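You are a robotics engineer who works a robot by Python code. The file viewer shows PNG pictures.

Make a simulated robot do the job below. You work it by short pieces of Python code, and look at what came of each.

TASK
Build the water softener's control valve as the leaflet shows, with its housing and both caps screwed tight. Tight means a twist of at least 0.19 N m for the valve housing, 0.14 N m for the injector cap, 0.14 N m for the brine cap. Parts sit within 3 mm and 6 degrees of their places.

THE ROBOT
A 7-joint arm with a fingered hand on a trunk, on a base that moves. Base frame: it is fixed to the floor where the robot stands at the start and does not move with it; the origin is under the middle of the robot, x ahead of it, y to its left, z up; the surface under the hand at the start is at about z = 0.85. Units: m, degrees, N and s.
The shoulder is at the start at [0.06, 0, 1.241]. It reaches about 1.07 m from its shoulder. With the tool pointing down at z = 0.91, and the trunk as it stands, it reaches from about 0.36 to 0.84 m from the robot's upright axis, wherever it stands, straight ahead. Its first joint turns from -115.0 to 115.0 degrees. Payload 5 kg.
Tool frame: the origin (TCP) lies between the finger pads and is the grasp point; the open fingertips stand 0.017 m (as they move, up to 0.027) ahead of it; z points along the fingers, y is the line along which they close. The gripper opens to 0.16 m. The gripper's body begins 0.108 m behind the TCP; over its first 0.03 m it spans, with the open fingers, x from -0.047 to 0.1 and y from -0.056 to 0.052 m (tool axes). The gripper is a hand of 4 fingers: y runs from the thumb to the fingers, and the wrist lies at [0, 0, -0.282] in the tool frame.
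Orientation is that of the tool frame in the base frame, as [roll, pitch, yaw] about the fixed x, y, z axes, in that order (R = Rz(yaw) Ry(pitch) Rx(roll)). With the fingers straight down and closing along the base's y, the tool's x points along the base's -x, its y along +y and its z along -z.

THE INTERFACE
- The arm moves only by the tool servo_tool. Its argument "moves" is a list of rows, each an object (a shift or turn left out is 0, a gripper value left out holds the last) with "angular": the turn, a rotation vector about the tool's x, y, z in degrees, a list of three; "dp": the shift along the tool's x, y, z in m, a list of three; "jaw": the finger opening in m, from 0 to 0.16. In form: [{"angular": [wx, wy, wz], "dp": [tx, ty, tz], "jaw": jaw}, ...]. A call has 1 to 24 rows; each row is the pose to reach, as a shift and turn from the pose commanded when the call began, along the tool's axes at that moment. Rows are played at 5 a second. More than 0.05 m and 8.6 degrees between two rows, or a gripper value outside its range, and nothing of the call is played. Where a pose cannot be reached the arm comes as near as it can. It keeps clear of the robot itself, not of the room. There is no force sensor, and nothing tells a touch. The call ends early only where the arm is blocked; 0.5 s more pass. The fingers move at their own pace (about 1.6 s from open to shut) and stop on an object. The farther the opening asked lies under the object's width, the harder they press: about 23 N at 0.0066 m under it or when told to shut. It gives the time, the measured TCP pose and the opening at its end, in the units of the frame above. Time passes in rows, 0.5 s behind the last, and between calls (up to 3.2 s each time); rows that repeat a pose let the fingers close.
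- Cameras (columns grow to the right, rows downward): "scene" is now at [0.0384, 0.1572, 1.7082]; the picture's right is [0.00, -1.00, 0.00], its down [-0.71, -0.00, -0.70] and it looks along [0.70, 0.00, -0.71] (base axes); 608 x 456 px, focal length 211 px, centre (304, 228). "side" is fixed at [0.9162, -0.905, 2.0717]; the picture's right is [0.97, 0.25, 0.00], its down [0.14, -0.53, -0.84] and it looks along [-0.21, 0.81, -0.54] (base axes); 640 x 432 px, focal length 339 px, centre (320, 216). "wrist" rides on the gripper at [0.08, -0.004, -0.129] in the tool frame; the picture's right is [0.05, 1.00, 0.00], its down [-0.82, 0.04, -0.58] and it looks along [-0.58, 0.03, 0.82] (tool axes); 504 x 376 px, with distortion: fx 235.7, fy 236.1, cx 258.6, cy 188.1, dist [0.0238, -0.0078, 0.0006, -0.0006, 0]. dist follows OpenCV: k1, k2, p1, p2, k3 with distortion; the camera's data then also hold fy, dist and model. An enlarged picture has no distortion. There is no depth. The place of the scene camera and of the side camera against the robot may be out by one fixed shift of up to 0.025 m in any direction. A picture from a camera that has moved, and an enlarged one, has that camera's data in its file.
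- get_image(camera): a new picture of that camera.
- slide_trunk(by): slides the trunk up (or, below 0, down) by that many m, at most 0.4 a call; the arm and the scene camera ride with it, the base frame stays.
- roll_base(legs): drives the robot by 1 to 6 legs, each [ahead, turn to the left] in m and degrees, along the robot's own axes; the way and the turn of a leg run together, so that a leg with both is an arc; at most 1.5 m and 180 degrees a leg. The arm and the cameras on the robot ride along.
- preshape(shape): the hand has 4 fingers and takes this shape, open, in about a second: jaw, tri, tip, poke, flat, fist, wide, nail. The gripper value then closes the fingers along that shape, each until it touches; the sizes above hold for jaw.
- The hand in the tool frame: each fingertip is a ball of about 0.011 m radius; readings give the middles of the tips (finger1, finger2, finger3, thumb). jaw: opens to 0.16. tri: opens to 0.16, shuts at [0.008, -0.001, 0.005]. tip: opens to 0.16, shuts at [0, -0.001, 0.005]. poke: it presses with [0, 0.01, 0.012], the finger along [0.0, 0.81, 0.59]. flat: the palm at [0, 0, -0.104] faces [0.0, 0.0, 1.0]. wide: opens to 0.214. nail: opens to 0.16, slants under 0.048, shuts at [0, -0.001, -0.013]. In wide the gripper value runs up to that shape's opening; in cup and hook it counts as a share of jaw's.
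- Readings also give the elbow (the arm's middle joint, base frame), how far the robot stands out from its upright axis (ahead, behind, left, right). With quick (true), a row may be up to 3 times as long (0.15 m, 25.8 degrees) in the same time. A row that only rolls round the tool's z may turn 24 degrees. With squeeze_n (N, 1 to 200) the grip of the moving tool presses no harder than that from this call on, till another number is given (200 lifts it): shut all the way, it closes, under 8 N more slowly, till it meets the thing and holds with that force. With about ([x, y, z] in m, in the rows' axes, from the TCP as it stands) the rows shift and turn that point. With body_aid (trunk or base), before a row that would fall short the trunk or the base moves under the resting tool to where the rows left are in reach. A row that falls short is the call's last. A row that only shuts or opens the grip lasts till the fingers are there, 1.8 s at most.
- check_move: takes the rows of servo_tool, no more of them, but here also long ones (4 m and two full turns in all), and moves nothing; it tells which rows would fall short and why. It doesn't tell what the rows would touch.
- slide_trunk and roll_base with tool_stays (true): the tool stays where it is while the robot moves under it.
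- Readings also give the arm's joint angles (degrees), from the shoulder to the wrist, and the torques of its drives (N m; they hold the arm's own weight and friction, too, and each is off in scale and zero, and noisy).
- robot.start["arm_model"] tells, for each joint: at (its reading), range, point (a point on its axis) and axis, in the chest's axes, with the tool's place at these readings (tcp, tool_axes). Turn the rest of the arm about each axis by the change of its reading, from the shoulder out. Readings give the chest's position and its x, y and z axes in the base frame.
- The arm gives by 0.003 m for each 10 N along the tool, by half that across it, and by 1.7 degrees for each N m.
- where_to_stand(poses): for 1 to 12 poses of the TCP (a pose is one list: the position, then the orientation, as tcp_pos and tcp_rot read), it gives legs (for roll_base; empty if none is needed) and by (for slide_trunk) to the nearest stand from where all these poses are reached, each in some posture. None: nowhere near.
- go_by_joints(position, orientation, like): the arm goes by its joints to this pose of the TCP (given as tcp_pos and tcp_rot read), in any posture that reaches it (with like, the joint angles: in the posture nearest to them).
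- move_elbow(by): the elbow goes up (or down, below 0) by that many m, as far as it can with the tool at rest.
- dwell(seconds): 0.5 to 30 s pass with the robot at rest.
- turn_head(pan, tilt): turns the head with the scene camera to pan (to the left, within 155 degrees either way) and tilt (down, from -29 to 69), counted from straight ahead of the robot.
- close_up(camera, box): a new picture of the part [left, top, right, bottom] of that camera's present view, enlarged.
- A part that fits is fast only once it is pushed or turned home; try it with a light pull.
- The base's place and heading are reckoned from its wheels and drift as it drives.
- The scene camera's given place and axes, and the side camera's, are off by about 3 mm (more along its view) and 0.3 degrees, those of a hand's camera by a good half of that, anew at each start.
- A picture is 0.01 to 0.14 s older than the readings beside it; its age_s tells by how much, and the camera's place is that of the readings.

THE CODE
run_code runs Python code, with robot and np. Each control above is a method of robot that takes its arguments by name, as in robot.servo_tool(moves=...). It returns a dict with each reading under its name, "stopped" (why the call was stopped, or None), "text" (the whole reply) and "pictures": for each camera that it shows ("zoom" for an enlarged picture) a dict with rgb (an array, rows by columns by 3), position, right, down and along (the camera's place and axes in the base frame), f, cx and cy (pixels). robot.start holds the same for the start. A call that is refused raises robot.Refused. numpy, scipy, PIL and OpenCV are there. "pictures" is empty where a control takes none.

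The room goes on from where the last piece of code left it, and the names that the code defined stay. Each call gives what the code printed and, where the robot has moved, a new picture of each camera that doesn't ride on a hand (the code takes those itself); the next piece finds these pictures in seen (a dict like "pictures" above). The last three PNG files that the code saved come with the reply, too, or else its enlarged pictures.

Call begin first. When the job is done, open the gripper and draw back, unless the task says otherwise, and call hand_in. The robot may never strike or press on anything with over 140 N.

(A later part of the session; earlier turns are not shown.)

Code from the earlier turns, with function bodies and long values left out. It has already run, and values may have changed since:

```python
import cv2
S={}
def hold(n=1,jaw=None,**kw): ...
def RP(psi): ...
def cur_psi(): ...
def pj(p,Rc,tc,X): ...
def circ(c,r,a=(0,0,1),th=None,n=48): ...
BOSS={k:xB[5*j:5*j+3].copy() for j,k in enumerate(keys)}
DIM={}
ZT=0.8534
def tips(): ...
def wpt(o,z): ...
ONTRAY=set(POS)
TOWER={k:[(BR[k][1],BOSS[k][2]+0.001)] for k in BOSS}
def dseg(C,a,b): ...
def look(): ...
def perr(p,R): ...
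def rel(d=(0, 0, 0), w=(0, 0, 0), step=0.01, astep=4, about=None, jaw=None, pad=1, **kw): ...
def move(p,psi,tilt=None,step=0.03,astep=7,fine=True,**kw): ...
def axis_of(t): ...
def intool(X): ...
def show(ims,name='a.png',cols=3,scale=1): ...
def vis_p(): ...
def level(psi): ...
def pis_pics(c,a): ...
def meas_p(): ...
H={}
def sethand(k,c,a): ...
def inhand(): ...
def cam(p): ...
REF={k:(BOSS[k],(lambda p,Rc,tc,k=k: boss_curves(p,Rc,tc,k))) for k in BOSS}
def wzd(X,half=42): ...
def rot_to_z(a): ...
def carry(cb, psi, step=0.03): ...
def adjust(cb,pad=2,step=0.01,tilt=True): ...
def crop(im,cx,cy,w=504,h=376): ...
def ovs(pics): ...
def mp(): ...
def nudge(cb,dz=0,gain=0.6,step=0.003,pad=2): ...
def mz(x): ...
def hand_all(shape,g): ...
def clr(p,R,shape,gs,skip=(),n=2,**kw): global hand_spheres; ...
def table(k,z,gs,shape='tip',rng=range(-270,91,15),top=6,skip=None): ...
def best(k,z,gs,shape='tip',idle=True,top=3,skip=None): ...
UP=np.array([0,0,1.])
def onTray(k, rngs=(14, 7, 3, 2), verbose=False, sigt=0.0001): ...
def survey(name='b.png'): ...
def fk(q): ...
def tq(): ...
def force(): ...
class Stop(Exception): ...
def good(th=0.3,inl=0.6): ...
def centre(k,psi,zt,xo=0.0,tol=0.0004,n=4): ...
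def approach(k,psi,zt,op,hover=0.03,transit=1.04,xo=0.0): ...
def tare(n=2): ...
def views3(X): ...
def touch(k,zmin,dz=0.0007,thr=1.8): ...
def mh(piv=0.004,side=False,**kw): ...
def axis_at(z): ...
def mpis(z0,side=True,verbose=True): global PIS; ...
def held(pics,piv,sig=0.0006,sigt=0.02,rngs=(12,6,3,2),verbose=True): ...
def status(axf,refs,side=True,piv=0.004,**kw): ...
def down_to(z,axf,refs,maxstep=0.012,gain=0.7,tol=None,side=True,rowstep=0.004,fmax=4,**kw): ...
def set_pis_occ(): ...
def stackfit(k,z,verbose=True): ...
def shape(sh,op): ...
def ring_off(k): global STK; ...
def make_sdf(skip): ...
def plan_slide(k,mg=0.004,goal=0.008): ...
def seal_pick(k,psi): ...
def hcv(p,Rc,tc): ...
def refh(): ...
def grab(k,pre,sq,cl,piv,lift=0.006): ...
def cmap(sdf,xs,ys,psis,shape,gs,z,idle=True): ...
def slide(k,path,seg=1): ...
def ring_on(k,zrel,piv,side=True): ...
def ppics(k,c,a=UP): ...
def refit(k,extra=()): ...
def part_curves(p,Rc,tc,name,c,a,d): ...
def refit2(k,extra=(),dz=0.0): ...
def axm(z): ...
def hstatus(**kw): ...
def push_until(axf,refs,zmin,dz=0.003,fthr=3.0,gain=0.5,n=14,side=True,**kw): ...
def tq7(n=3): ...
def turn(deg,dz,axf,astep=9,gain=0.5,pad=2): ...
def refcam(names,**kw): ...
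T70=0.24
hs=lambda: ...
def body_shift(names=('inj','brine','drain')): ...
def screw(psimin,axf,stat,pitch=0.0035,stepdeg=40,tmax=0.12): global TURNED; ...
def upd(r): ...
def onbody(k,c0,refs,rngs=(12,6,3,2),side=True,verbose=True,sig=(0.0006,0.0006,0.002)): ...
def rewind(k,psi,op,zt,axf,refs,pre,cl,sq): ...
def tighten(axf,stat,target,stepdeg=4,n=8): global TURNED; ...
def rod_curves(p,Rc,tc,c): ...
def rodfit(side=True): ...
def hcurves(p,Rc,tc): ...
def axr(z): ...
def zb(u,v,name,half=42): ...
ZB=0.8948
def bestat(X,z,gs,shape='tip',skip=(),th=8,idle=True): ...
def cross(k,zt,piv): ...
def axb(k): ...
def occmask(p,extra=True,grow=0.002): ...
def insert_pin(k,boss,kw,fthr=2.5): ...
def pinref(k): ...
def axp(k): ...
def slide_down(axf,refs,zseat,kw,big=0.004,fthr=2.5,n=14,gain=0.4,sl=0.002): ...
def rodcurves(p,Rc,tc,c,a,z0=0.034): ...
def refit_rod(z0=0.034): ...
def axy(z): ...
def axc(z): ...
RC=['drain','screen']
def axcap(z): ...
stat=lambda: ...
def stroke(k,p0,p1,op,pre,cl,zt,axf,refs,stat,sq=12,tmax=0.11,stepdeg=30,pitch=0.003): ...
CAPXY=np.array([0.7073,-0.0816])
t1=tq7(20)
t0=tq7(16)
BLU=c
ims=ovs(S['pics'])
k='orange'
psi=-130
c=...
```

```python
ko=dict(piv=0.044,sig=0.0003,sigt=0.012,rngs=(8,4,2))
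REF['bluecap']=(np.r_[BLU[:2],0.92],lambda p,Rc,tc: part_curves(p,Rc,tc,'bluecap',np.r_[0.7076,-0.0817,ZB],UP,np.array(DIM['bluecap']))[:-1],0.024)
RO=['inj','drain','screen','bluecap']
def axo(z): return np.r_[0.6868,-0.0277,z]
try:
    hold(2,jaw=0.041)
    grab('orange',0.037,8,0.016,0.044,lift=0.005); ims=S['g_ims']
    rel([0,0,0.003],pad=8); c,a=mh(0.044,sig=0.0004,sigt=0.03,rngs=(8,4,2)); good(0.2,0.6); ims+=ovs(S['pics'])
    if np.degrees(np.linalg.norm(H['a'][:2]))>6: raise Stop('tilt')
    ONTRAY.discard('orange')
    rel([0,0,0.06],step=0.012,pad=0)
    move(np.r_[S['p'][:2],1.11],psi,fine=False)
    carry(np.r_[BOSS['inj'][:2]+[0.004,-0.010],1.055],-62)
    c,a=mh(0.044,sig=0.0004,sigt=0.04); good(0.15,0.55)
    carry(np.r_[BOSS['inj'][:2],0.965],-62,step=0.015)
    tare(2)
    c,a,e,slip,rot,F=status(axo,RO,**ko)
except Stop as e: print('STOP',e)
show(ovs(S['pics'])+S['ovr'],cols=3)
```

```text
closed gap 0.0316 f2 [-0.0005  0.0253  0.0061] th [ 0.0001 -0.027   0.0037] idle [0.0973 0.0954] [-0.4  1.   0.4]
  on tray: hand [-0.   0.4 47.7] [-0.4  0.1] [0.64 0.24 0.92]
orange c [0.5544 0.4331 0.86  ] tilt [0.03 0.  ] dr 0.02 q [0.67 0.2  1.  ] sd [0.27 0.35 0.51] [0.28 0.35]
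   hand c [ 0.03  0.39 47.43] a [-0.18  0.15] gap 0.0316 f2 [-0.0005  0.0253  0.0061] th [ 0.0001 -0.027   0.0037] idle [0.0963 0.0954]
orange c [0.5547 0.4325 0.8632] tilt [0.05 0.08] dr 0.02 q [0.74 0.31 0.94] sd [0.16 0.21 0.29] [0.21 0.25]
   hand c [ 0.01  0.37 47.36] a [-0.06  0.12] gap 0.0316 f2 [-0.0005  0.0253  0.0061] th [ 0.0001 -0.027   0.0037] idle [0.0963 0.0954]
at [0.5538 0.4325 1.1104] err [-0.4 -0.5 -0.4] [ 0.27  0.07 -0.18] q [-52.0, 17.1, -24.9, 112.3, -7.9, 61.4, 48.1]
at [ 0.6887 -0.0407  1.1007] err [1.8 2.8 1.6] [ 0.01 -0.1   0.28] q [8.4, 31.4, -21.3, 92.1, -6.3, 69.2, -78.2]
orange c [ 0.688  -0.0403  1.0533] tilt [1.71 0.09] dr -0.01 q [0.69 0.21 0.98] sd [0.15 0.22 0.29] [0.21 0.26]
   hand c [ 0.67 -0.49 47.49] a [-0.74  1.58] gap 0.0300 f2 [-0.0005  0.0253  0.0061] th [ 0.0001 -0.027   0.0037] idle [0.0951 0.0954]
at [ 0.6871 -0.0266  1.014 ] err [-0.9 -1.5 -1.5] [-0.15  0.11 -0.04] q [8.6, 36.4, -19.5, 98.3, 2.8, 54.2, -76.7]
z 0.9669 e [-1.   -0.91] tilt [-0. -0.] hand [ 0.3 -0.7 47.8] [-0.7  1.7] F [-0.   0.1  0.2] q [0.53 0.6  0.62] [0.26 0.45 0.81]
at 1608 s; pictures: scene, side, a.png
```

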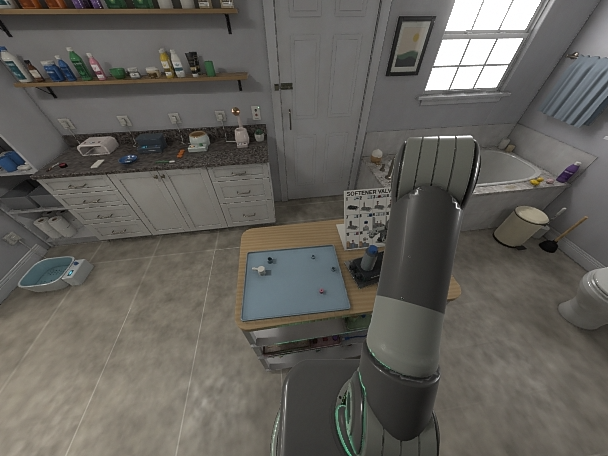

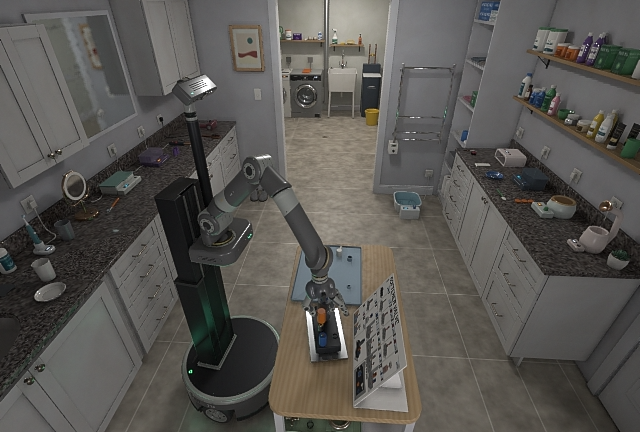

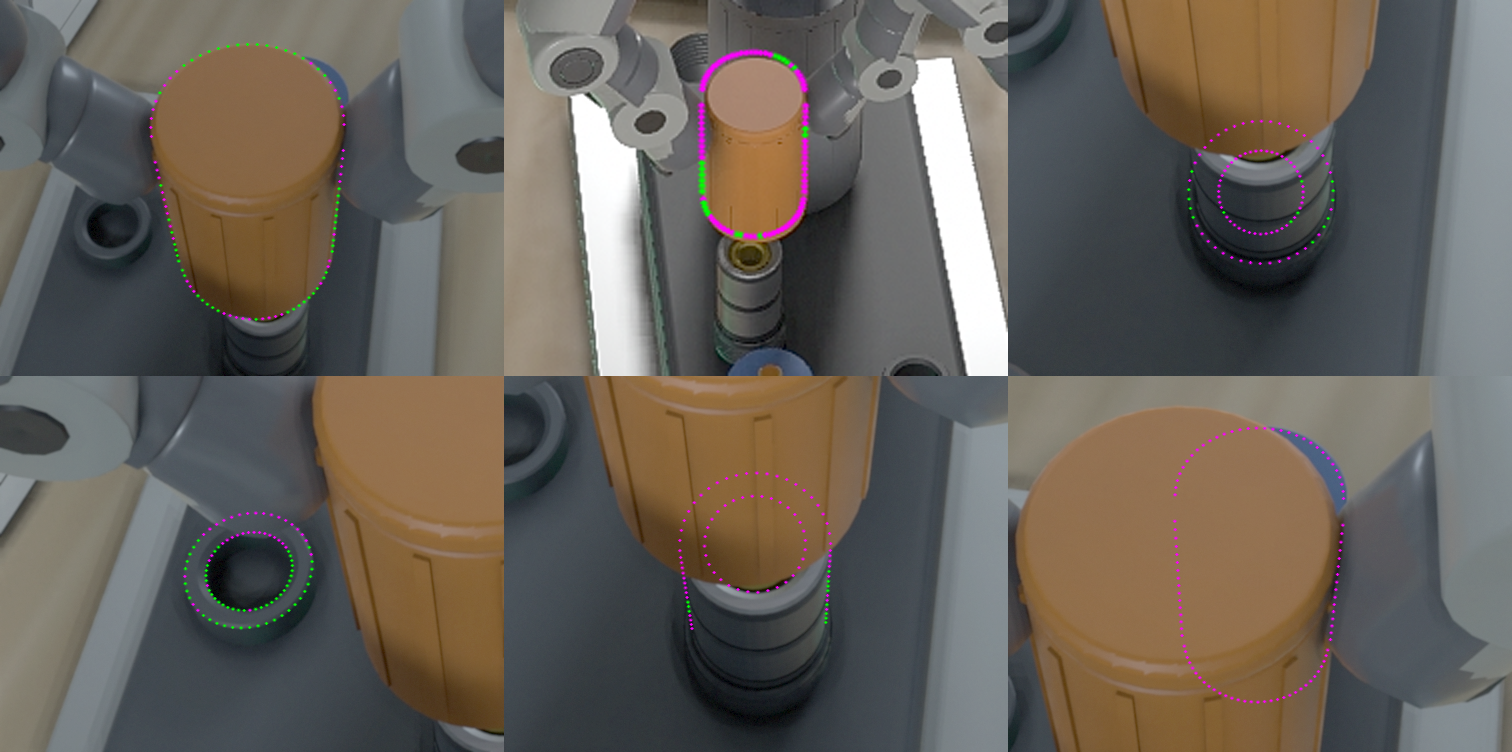

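```python
RO=['inj','drain','screen']
for i in range(2): status(axo,RO,piv=0.044,sig=0.0007,sigt=0.012,rngs=(8,4,2))
ko=dict(piv=0.044,sig=0.0003,sigt=0.008,rngs=(6,4,2)); ims=ovs(S['pics'])
try:
    down_to(0.9440,axo,RO,maxstep=0.009,tol=0.0004,**ko); ims+=ovs(S['pics'])
    tare(3)
    for i in range(4):
        c,a=inhand(); e=axo(c[2])-c
        rel([e[0]*0.4,e[1]*0.4,-0.0025],step=0.0015,pad=2)
        c,a,e,slip,rot,F=status(axo,RO,**ko)
        if F[2]>2.5 or rot>2: raise Stop('contact')
except Stop as e: print('STOP',e)
show(ims+ovs(S['pics']),cols=2)
```

```text
z 0.9660 e [-1.12 -0.69] tilt [ 0.3 -0.7] hand [-0.  -0.6 48.8] [-1.5  1.6] F [-0.   0.1  0.2] q [0.58 0.4  0.74] [0.35 0.46 0.79]
z 0.9656 e [-1.11 -0.61] tilt [ 0.5 -1. ] hand [-0.1 -0.7 49.2] [-1.8  1.7] F [-0.   0.1  0.2] q [0.59 0.46 0.75] [0.36 0.48 0.76]
z 0.9554 e [-1.13 -1.95] tilt [ 0.4 -0.6] hand [-0.1 -0.6 49.3] [-1.9  1.6] F [-0.4 -0.2  1. ] q [0.57 0.43 0.75] [0.21 0.22 0.85]
z 0.9458 e [-0.23 -0.44] tilt [-0.6 -0.6] hand [-0.2 -0.3 49.2] [-1.9  1. ] F [-0.7 -0.   1.3] q [0.59 0.45 0.76] [0.17 0.17 0.87]
z 0.9442 e [0.3 0.7] tilt [-0.6 -0.5] hand [-0.  -0.3 49. ] [-1.9  0.9] F [-0.4 -0.4 -1.7] q [0.51 0.35 0.79] [0.15 0.38 0.74]
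z 0.9450 e [-1.38 -0.96] tilt [-0.9 -0.4] hand [-0.2 -0.2 49.1] [-1.7  0.8] F [-0.1 -0.2 -0.1] q [0.66 0.62 0.68] [0.14 0.39 0.72]
z 0.9432 e [-0.12 -0.23] tilt [-0.9 -0.4] hand [ 0.  -0.2 48.8] [-1.8  0.8] F [-1.2 -0.5  2.5] q [0.65 0.4  0.77] [0.13 0.21 0.89]
z 0.9444 e [ 0.75 -0.01] tilt [-0.1 -0.2] hand [-0.  -0.2 48.8] [-1.6  0.8] F [-1.3 -0.4  1.8] q [0.65 0.42 0.76] [0.14 0.2  0.77]
z 0.9438 e [-0.47 -0.22] tilt [-0.  -0.3] hand [ 0.  -0.2 48.7] [-1.6  0.8] F [-0.3 -0.1  0. ] q [0.62 0.39 0.79] [0.15 0.45 0.78]
z 0.9436 e [1.53 0.68] tilt [ 0.  -0.3] hand [ 0.1 -0.2 48.5] [-1.6  0.8] F [-0.  -0.7  0.5] q [0.52 0.39 0.78] [0.12 0.47 0.74]
z 0.9458 e [ 0.09 -0.72] tilt [-0.1 -0.3] hand [ 0.1 -0.2 48.5] [-1.6  0.8] F [ 0.1 -0.6  0.4] q [0.57 0.46 0.81] [0.16 0.41 0.8 ]
z 0.9434 e [-0.32 -0.78] tilt [-0.1 -0.1] hand [ 0.1 -0.2 48.4] [-1.5  0.9] F [-0.3 -0.3  0.1] q [0.59 0.39 0.8 ] [0.13 0.28 0.83]
z 0.9444 e [-0.32  0.27] tilt [-0.  -0.2] hand [ 0.  -0.2 48.6] [-1.5  0.9] F [-0.4 -0.1  1.1] q [0.55 0.48 0.82] [0.18 0.37 0.76]
z 0.9442 e [-0.36  0.3 ] tilt [ 0.  -0.2] hand [ 0.  -0.3 48.6] [-1.6  0.9] F [-0.4 -0.2  1. ] q [0.58 0.42 0.82] [0.16 0.31 0.8 ]
z 0.9436 e [1.08 0.84] tilt [ 0.  -0.2] hand [ 0.  -0.3 48.6] [-1.6  0.9] F [ 0.3 -0.3 -0.6] q [0.51 0.4  0.74] [0.13 0.55 0.72]
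z 0.9444 e [ 0.4  -0.53] tilt [-0.1 -0.1] hand [ 0.  -0.2 48.5] [-1.4  0.9] F [-0.7 -0.5  0.5] q [0.63 0.47 0.74] [0.14 0.38 0.69]
STOP no convergence
at 1618 s; pictures: scene, side, a.png
```

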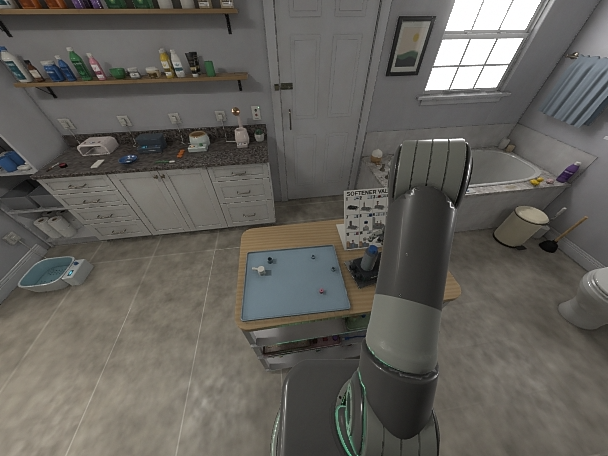

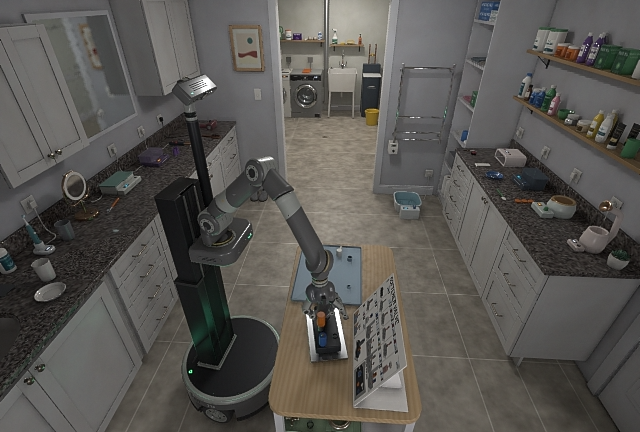

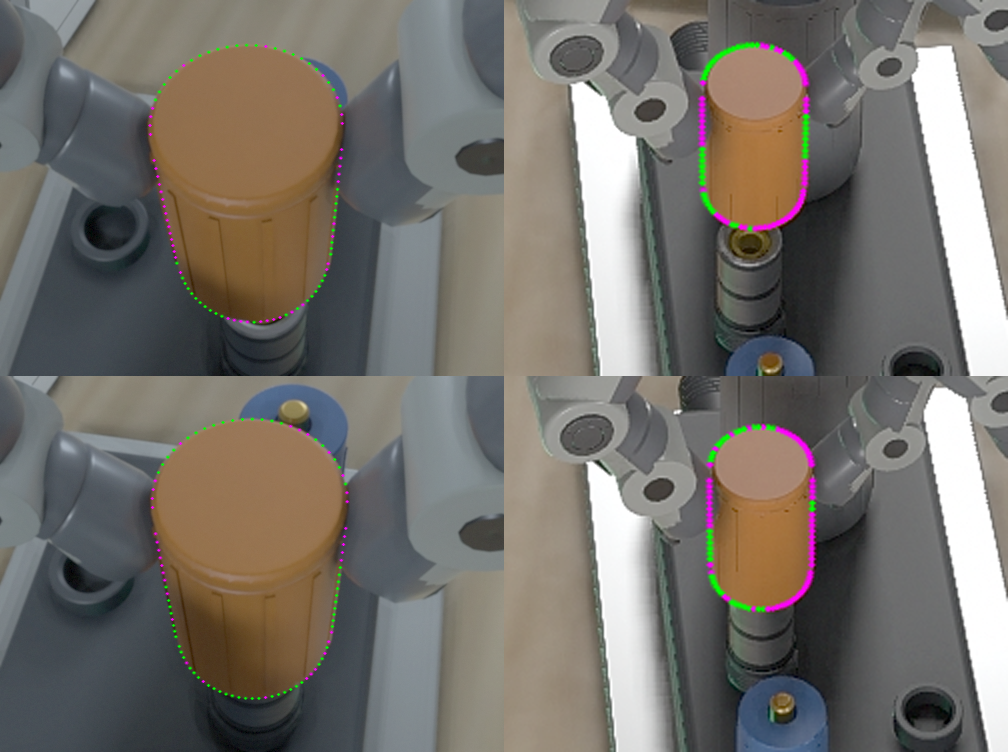

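```python
RO=['inj','drain','screen','bluecap']
tare(3); ims=[]
try:
    for i in range(14):
        c,a=inhand(); e=axo(c[2])-c; d=min(0.0025 if c[2]>0.935 else 0.005,c[2]-0.9090)
        if d<0.0008: break
        rel([e[0]*0.35,e[1]*0.35,-d],step=0.0015,pad=2)
        c,a,e,slip,rot,F=status(axo,RO,**ko)
        if F[2]>2.8 or rot>2 or np.linalg.norm(F)>5: raise Stop('contact')
    ims+=ovs(S['pics'])
    print(slide_down(axo,['drain','bluecap'],0.9010,ko,big=0.002,fthr=2.5,n=10,sl=0.0015,gain=0.3))
except Stop as e: print('STOP',e)
show(ims+ovs(S['pics']),cols=2)
```

```text
z 0.9410 e [-1.19 -0.29] tilt [-0.1 -0.1] hand [ 0.1 -0.2 48.3] [-1.4  0.9] F [ 0.5 -0.2 -0.9] q [0.58 0.46 0.78] [0.17 0.19 0.94]
z 0.9387 e [-0.48 -0.17] tilt [-0.1 -0. ] hand [ 0.2 -0.2 48.2] [-1.4  0.8] F [ 0.2  0.  -0.1] q [0.64 0.47 0.75] [0.16 0.19 0.9 ]
z 0.9369 e [-0.58 -0.16] tilt [-0.2  0.1] hand [ 0.2 -0.2 48.1] [-1.2  0.8] F [ 0.4 -0.6 -0.5] q [0.65 0.43 0.73] [0.14 0.19 0.89]
z 0.9348 e [ 0.32 -0.95] tilt [-0.2 -0.2] hand [ 0.2 -0.2 48.2] [-1.4  0.8] F [ 1.  -0.2 -0.5] q [0.61 0.34 0.81] [0.12 0.44 0.91]
z 0.9291 e [-0.18 -0.11] tilt [-0. -0.] hand [ 0.1 -0.2 48.4] [-1.5  0.9] F [ 0.3  0.1 -0.5] q [0.62 0.37 0.76] [0.12 0.4  0.85]
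z 0.9244 e [-0.72  0.05] tilt [ 0.  -0.2] hand [ 0.2 -0.3 48.3] [-1.7  0.9] F [ 0.8 -0.4 -1.3] q [0.62 0.37 0.78] [0.12 0.44 0.82]
z 0.9189 e [0.34 0.17] tilt [-0.  -0.3] hand [ 0.3 -0.2 48.2] [-1.6  0.8] F [-0.8  0.3  0.7] q [0.66 0.51 0.76] [0.1  0.26 0.97]
z 0.9140 e [0.07 0.32] tilt [-0.1 -0.4] hand [ 0.4 -0.2 48. ] [-1.7  0.8] F [ 0.8 -0.1 -1.9] q [0.68 0.44 0.79] [0.11 0.16 0.95]
z 0.9091 e [-0.26 -1.08] tilt [-0.2 -0.3] hand [ 0.5 -0.2 47.8] [-1.7  0.7] F [ 0.9 -0.1 -0.5] q [0.6  0.35 0.78] [0.13 0.28 0.9 ]
z 0.9069 e [ 0.3  -0.67] tilt [-0.3 -0.3] hand [ 0.7 -0.1 47.5] [-1.6  0.6] F [ 0.7 -0.5 -1.9] q [0.65 0.55 0.81] [0.21 0.26 0.92]
z 0.9056 e [ 0.36 -0.11] tilt [-0.2 -0.5] hand [ 0.7 -0.1 47.5] [-1.7  0.6] F [ 0.8 -0.5 -1.5] q [0.62 0.43 0.82] [0.23 0.3  0.89]
z 0.9029 e [ 0.07 -0.23] tilt [-0.2 -0.7] hand [ 1.1 -0.  47.3] [-2.   0.5] F [ 1.1 -0.5 -0.6] q [0.61 0.45 0.84] [0.21 0.21 0.88]
z 0.9027 e [ 0.01 -0.28] tilt [-0.2 -0.8] hand [ 1.2 -0.1 47.2] [-2.   0.4] F [ 0.1  0.5 -0.5] q [0.59 0.4  0.83] [0.22 0.18 0.86]
z 0.9015 e [-0.16 -0.53] tilt [ 0.2 -1.1] hand [ 1.6 -0.3 46.9] [-2.4  0.6] F [-0.8 -0.6  0.5] q [0.55 0.36 0.81] [0.21 0.16 0.9 ]
z 0.9015 e [-0.02 -0.77] tilt [ 0.3 -1.4] hand [ 1.9 -0.2 46.8] [-2.7  0.5] F [0.2 2.2 2.5] q [0.6  0.44 0.83] [0.25 0.27 0.79]
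z 0.9013 e [-0.06 -0.74] tilt [ 0.3 -1.4] hand [ 1.9 -0.  46.5] [-2.8  0.5] F [0.3 2.5 3.8] q [0.57 0.37 0.86] [0.22 0.31 0.93]
force
at 1635 s; pictures: scene, side, a.png
```

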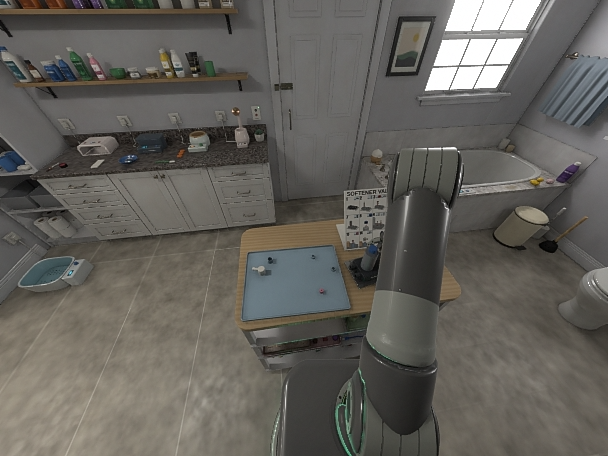

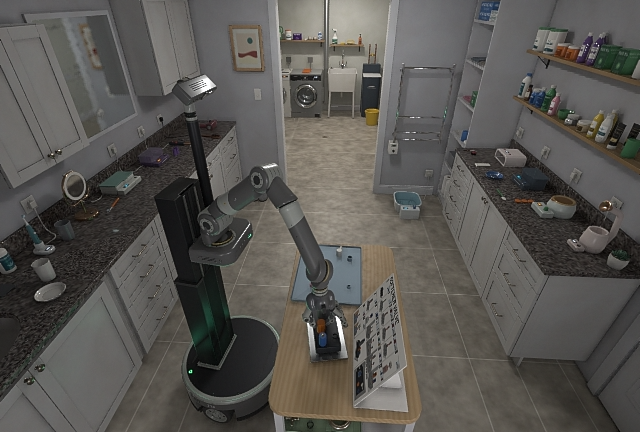

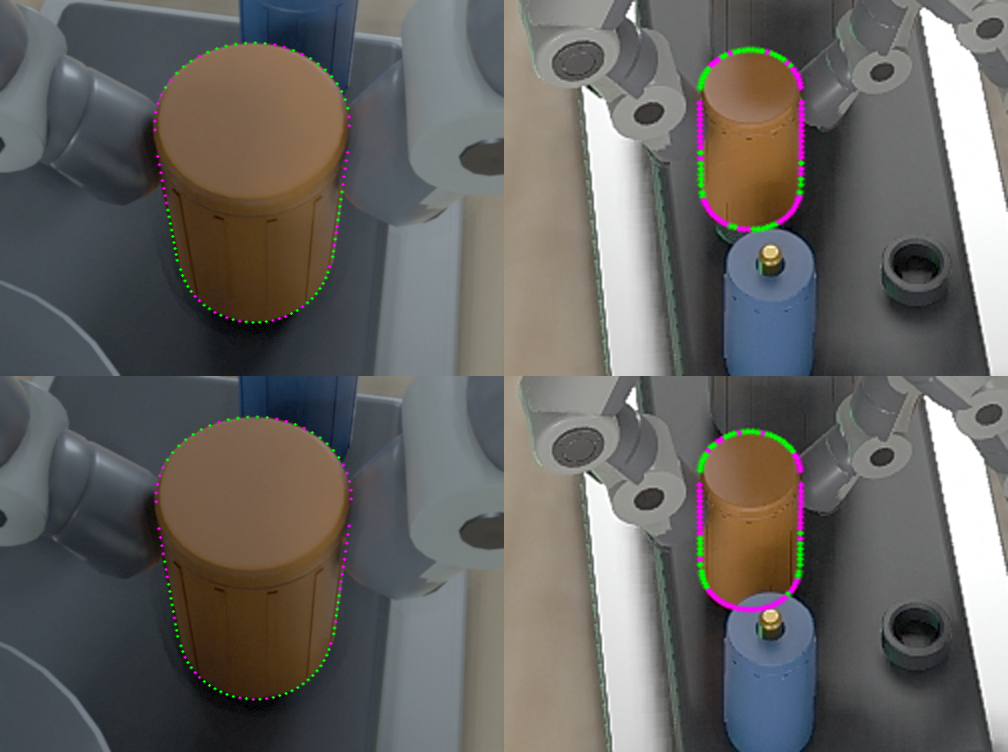

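```python
_occ2=occmask
def occmask(p,extra=True,grow=0.002):
    m=_occ2(p,extra,grow).astype(np.uint8)
    if p['cam']=='side':
        Rc,tc=cam(p)
        for (X,r,z0,z1) in S.get('sideocc',[]):
            P=np.vstack([circ(np.r_[X[:2],z],r,UP,n=24)[0] for z in(z0,z1)]); cv2.fillConvexPoly(m,cv2.convexHull(pj(p,Rc,tc,P).astype(np.int32)),1)
    return m>0
S['sideocc']=[(BLU,0.0158,ZB,0.9465)]
RO=['drain','bluecap']; ko=dict(piv=0.044,sig=0.0003,sigt=0.002,rngs=(6,4,2))
rel([0,0.0005,0.0002],pad=2)
hold(2,jaw=0.016,squeeze_n=12); look()
sethand('orange',axo(0.9010),UP)
stat=lambda: status(axo,RO,**ko)
stat(); stat(); TURNED=0; S['psi']=cur_psi(); T70=0.255
ims=[]
try:
    r_=screw(-121,axo,stat,pitch=0.002,stepdeg=20,tmax=0.12); print(r_); ims+=ovs(S['pics'])
    for i in range(3):
        if r_!='end': break
        r_=stroke('orange',-55,-121,0.045,0.038,0.016,0.0485,axo,RO,stat,pitch=0.002,stepdeg=33,tmax=0.10); print(r_); ims+=ovs(S['pics'])[:1]
except Stop as e: print('STOP',e)
show(ims+[S['w']['rgb']],cols=3)
```

```text
z 0.9015 e [-0.17 -0.28] tilt [ 0.  -0.1] hand [ 1.2 -0.1 46.4] [-1.5  0.9] F [0.7 0.9 3.6] q [0.48 0.57 0.71] [0.21 0.21 0.9 ]
z 0.9016 e [-0.12 -0.37] tilt [ 0.1 -0.2] hand [ 1.4 -0.1 46.3] [-1.6  0.9] F [0.7 0.9 3.6] q [0.51 0.43 0.77] [0.23 0.19 0.89]
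psi -82 tot 20 t7 0.028 q7 -59  z 0.9015 e [-0.49 -0.32] tilt [-0.1 -0.2] hand [ 1.2 -0.1 46.2] [-1.6  0.9] F [0.3 0.4 5. ] q [0.51 0.43 0.86] [0.38 0.35 0.75]
psi -102 tot 40 t7 0.020 q7 -42  z 0.9011 e [-0.44 -0.26] tilt [0.1 0. ] hand [ 1.3  0.3 46.4] [-1.7  0.9] F [ 2.7 -0.1  3.3] q [0.5  0.46 0.88] [0.58 0.19 0.95]
psi -121 tot 59 t7 0.040 q7 -27  z 0.9011 e [-0.71 -0.63] tilt [-0.3 -0.4] hand [ 1.6  0.5 46.3] [-1.8  0.9] F [ 6.3 -0.1  2.7] q [0.39 0.28 0.81] [0.49 0.22 0.99]
end
  z 0.9012 [ 0.6868 -0.0272] tilt [ 0.22 -0.91] e [-0.2  0.3  1.4] [ 0.7   1.52 -0.14]
  z 0.9012 [ 0.6868 -0.0271] tilt [ 0.33 -0.93] e [-0.1 -0.6  1. ] [-0.06 -0.29  0.35]
  z 0.9012 [ 0.6867 -0.0271] tilt [ 0.35 -0.98] e [-0.2 -0.1 -0.6] [-0.03 -0.19  0.26]
gap 0.0295 f2 [0.0001 0.0237 0.0057] th [ 0.0004 -0.0272  0.0038] idle [0.0947 0.0954] [10.6, 43.1, -16.6, 97.2, 4.0, 49.2, -81.2]
psi -88 tot 92 t7 0.010 q7 -54  z 0.9014 e [-0.3  -0.96] tilt [-0.4 -1.1] hand [ 0.1  0.2 48.3] [-0.9 -0.4] F [-0.   1.1 -1.9] q [0.47 0.53 0.81] [0.47 0.29 0.87]
psi -121 tot 125 t7 -0.022 q7 -28  z 0.9002 e [-0.92 -0.68] tilt [-0.7 -0.6] hand [ 0.6  0.3 48.6] [-0.9 -0.3] F [-0.2  3.7  0.5] q [0.43 0.34 0.86] [0.48 0.19 0.96]
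end
  z 0.9007 [ 0.6868 -0.027 ] tilt [ 0.29 -1.08] e [-0.1  1.3  1.1] [ 0.14 -0.12 -0.37]
  z 0.9007 [ 0.6868 -0.0269] tilt [ 0.27 -1.07] e [-0.3  0.2  0.2] [ 0.27 -0.09 -0.11]
gap 0.0295 f2 [0.     0.024  0.0062] th [-0.0004 -0.0269  0.004 ] idle [0.0952 0.0943] [10.7, 43.0, -16.2, 97.3, 3.6, 48.9, -81.1]
psi -88 tot 158 t7 0.005 q7 -54  z 0.8999 e [-0.48 -1.07] tilt [-0.5 -1.2] hand [ 0.7  0.2 48.4] [-1.2 -0.5] F [-0.   0.6 -0.7] q [0.43 0.34 0.8 ] [0.46 0.29 0.82]
psi -121 tot 191 t7 -0.045 q7 -29  z 0.8997 e [-0.84 -0.7 ] tilt [-1.1 -0.9] hand [ 0.4  0.3 48.4] [-1.1 -0.4] F [ 0.9  1.  -0.5] q [0.45 0.42 0.89] [0.51 0.21 0.98]
end
  z 0.9003 [ 0.6867 -0.0272] tilt [ 0.27 -0.95] e [-0.3  1.5  0.9] [ 0.01 -0.13 -0.41]
  z 0.9004 [ 0.6867 -0.027 ] tilt [ 0.31 -1.06] e [-0.5 -0.5  0.1] [ 0.1  -0.14  0.29]
gap 0.0298 f2 [0.0002 0.0235 0.006 ] th [ 0.0006 -0.0276  0.0041] idle [0.1054 0.1016] [10.9, 43.1, -16.0, 97.3, 3.4, 48.9, -80.6]
psi -88 tot 224 t7 0.037 q7 -55  z 0.9001 e [-0.08 -0.78] tilt [-0.1 -1.4] hand [ 0.  -0.1 47.9] [-1.1 -0.5] F [-3.1  2.7  1.2] q [0.48 0.42 0.83] [0.47 0.26 0.81]
psi -121 tot 256 t7 0.047 q7 -29  z 0.8995 e [-0.61 -0.63] tilt [-1.  -1.2] hand [-0.2 -0.1 48.2] [-1.  -0.5] F [-2.2  2.5  0. ] q [0.41 0.55 0.78] [0.51 0.2  0.97]
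end
at 1683 s; pictures: scene, side, a.png
```

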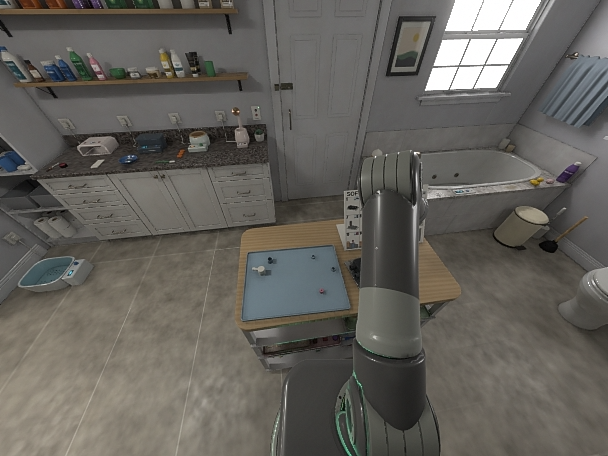

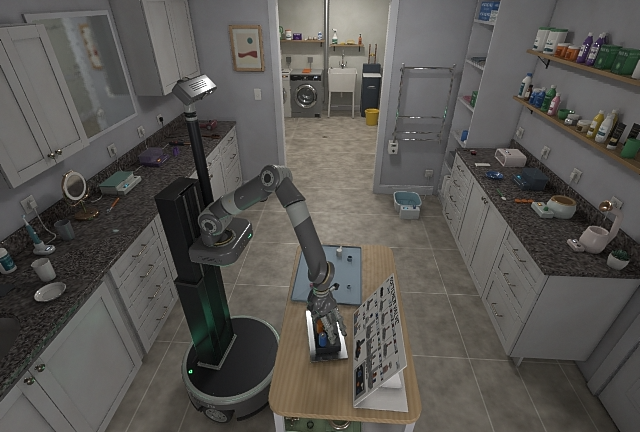

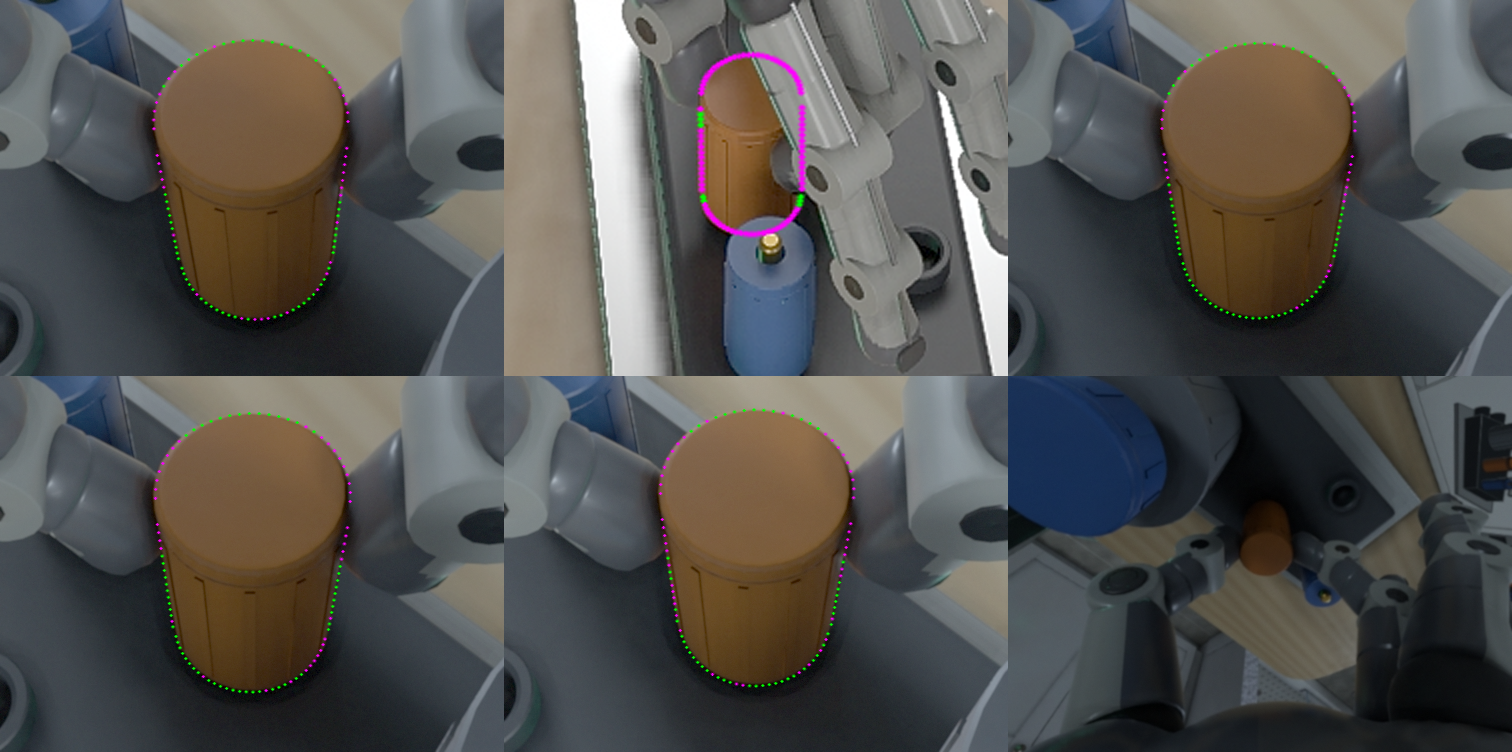

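```python
def axo(z): return np.r_[0.6871,-0.0271,z]
ims=[]
try:
    for i in range(6):
        r_=stroke('orange',-55,-121,0.045,0.038,0.016,0.0485,axo,RO,stat,pitch=0.002,stepdeg=33 if inhand_z(  ) >0.8962 else 17,tmax=0.10) if False else stroke('orange',-55,-121,0.045,0.038,0.016,0.0485,axo,RO,stat,pitch=0.002,stepdeg=33,tmax=0.10)
        print(r_); ims+=ovs(S['pics'])[:1]
        if r_!='end' or inhand()[0][2]<0.8960: break
except Stop as e: print('STOP',e)
show(ims,cols=3)
```

```text
z 0.9001 [ 0.6868 -0.0271] tilt [ 0.28 -0.89] e [-0.8  0.6  0.7] [-0.25 -0.47 -0.23]
  z 0.9001 [ 0.6868 -0.0271] tilt [ 0.27 -0.96] e [-0.3  0.7  0.8] [ 0.16  0.07 -0.09]
  z 0.9000 [ 0.6868 -0.027 ] tilt [ 0.36 -0.97] e [-0.3 -0.5 -0.2] [ 0.29  0.02 -0.04]
gap 0.0293 f2 [0.0002 0.0245 0.0061] th [ 0.0001 -0.0266  0.0043] idle [0.1081 0.095 ] [11.0, 43.0, -15.8, 97.6, 3.5, 48.2, -80.6]
psi -88 tot 289 t7 0.013 q7 -54  z 0.9000 e [-0.11 -0.04] tilt [-0.1 -1.1] hand [-0.6  0.2 48.3] [-1.3 -0.3] F [-3.2 -1.8 -0.2] q [0.51 0.42 0.91] [0.47 0.31 0.84]
psi -121 tot 322 t7 0.045 q7 -28  z 0.8993 e [-0.46 -0.26] tilt [-0.7 -1. ] hand [-0.6  0.1 48.7] [-1.2 -0.3] F [-4.9  0.1  0.1] q [0.44 0.5  0.85] [0.5  0.18 1.  ]
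end
  z 0.8997 [ 0.6868 -0.027 ] tilt [ 0.26 -0.94] e [-0.3  0.8  1. ] [ 0.14 -0.04  0.09]
  z 0.8997 [ 0.6868 -0.027 ] tilt [ 0.3  -0.93] e [-0.4 -0.1  0.1] [-0.33 -0.05  0.2 ]
gap 0.0302 f2 [0.0001 0.0245 0.0063] th [-0.0009 -0.0277  0.004 ] idle [0.1075 0.0969] [11.5, 43.1, -15.4, 97.1, 3.4, 49.0, -80.8]
psi -88 tot 355 t7 0.025 q7 -55  z 0.8991 e [0.02 0.05] tilt [-0.1 -0.7] hand [ 0.2 -0.8 48.7] [-0.7  0. ] F [-4.3  0.1  1.5] q [0.51 0.43 0.84] [0.45 0.27 0.8 ]
psi -121 tot 388 t7 0.010 q7 -29  z 0.8996 e [-0.01  1.35] tilt [-0.4 -0.6] hand [-0.  -0.6 48.6] [-0.6  0.1] F [-3.5  0.9  0.7] q [0.49 0.28 0.93] [0.27 0.53 0.67]
end
  z 0.8994 [ 0.6867 -0.027 ] tilt [ 0.27 -1.1 ] e [-0.6  0.2 -1.2] [ 0.07  0.09 -0.39]
  z 0.8994 [ 0.6868 -0.0271] tilt [ 0.29 -0.98] e [-0.8 -0.5  0.5] [0.03 0.07 0.2 ]
  z 0.8994 [ 0.6867 -0.027 ] tilt [ 0.27 -1.01] e [-0.  -0.3  0.8] [0.02 0.06 0.17]
gap 0.0275 f2 [0.0002 0.0234 0.006 ] th [ 0.0002 -0.0275  0.0044] idle [0.0955 0.0961] [11.0, 43.1, -15.9, 97.6, 3.9, 48.3, -80.6]
psi -88 tot 421 t7 0.032 q7 -55  z 0.8986 e [-0.33 -0.45] tilt [-0.2 -1.2] hand [-0.3  0.3 48.2] [-1.  -0.2] F [0.6 0.5 0.7] q [0.38 0.4  0.75] [0.43 0.29 0.82]
psi -121 tot 453 t7 -0.005 q7 -28  z 0.8983 e [-0.59 -0.02] tilt [-0.7 -0.9] hand [-0.6  0.3 48.4] [-1.  -0.1] F [ 0.7  0.4 -2.6] q [0.46 0.39 0.83] [0.51 0.23 0.97]
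end
  z 0.8990 [ 0.6868 -0.0269] tilt [ 0.32 -1.12] e [-0.8 -0.1  2.3] [ 0.05 -0.08 -0.13]
  z 0.8991 [ 0.6867 -0.027 ] tilt [ 0.39 -1.03] e [-0.9 -0.4  0.4] [ 0.02 -0.06 -0.01]
  z 0.8991 [ 0.6868 -0.027 ] tilt [ 0.39 -1.  ] e [0.5 0.7 0. ] [-0.03 -0.13  0.09]
gap 0.0297 f2 [0.0003 0.0245 0.0063] th [ 0.0002 -0.026   0.0041] idle [0.1059 0.1048] [10.9, 43.1, -16.0, 97.5, 3.8, 48.5, -80.9]
psi -88 tot 486 t7 -0.050 q7 -54  z 0.8987 e [-0.19 -0.11] tilt [-0.4 -1.1] hand [-0.2  0.3 48.4] [-1.  -0.2] F [ 0.5 -0.   1.2] q [0.43 0.38 0.88] [0.45 0.28 0.79]
psi -121 tot 519 t7 -0.010 q7 -28  z 0.8982 e [-0.82  0.06] tilt [-0.9 -0.7] hand [-0.2  0.6 48.6] [-1.  -0.2] F [-0.3  0.2  2. ] q [0.32 0.33 0.84] [0.52 0.23 0.97]
end
  z 0.8987 [ 0.6867 -0.0271] tilt [ 0.29 -0.94] e [-0.9  0.1  1. ] [-0.02  0.2  -0.34]
  z 0.8986 [ 0.6866 -0.027 ] tilt [ 0.36 -1.17] e [-1.   0.5  0.1] [-0.01  0.26 -0.17]
  z 0.8986 [ 0.6867 -0.0271] tilt [ 0.24 -1.  ] e [-0.1  0.5  0.3] [-0.05  0.27 -0.12]
gap 0.0290 f2 [0.0002 0.0238 0.006 ] th [-0.0002 -0.0272  0.0035] idle [0.095  0.0959] [11.0, 43.4, -15.9, 97.1, 3.6, 49.0, -81.0]
psi -88 tot 552 t7 0.028 q7 -55  z 0.8979 e [-0.32 -0.45] tilt [-0.5 -0.8] hand [ 0.3  0.4 48.5] [-0.7 -0.5] F [-0.1 -2.3 -0.3] q [0.39 0.46 0.78] [0.43 0.29 0.77]
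psi -121 tot 585 t7 0.023 q7 -28  z 0.8977 e [-0.59 -0.02] tilt [-0.9 -0.5] hand [-0.1  0.3 48.5] [-0.7 -0.4] F [ 0.4 -2.  -1.4] q [0.42 0.41 0.86] [0.52 0.19 0.94]
end
  z 0.8983 [ 0.6867 -0.027 ] tilt [ 0.35 -0.97] e [-0.5 -1.1  1. ] [-0.28 -0.14 -0.49]
  z 0.8984 [ 0.6866 -0.027 ] tilt [ 0.41 -1.1 ] e [ 0.4 -0.6  0.3] [-0.31 -0.15 -0.  ]
  z 0.8983 [ 0.6866 -0.0271] tilt [ 0.34 -0.97] e [0.3 0.2 0.4] [-0.37 -0.11 -0.02]
gap 0.0287 f2 [0.0001 0.0246 0.0063] th [ 0.0001 -0.0275  0.0036] idle [0.0958 0.0952] [11.6, 43.3, -15.4, 97.2, 3.5, 48.8, -81.0]
psi -88 tot 618 t7 -0.018 q7 -55  z 0.8982 e [-0.4   0.08] tilt [-0.  -0.7] hand [-0.3  0.  47.9] [-0.6 -0. ] F [ 1.   0.8 -0. ] q [0.4  0.34 0.78] [0.4  0.19 0.84]
psi -121 tot 651 t7 0.013 q7 -28  z 0.8977 e [-0.39 -0.04] tilt [-0.4 -0.5] hand [-0.3 -0.1 48.1] [-0.6  0. ] F [ 1.6 -0.8 -0. ] q [0.46 0.52 0.77] [0.52 0.2  0.97]
end
at 1768 s; pictures: scene, side, a.png
```

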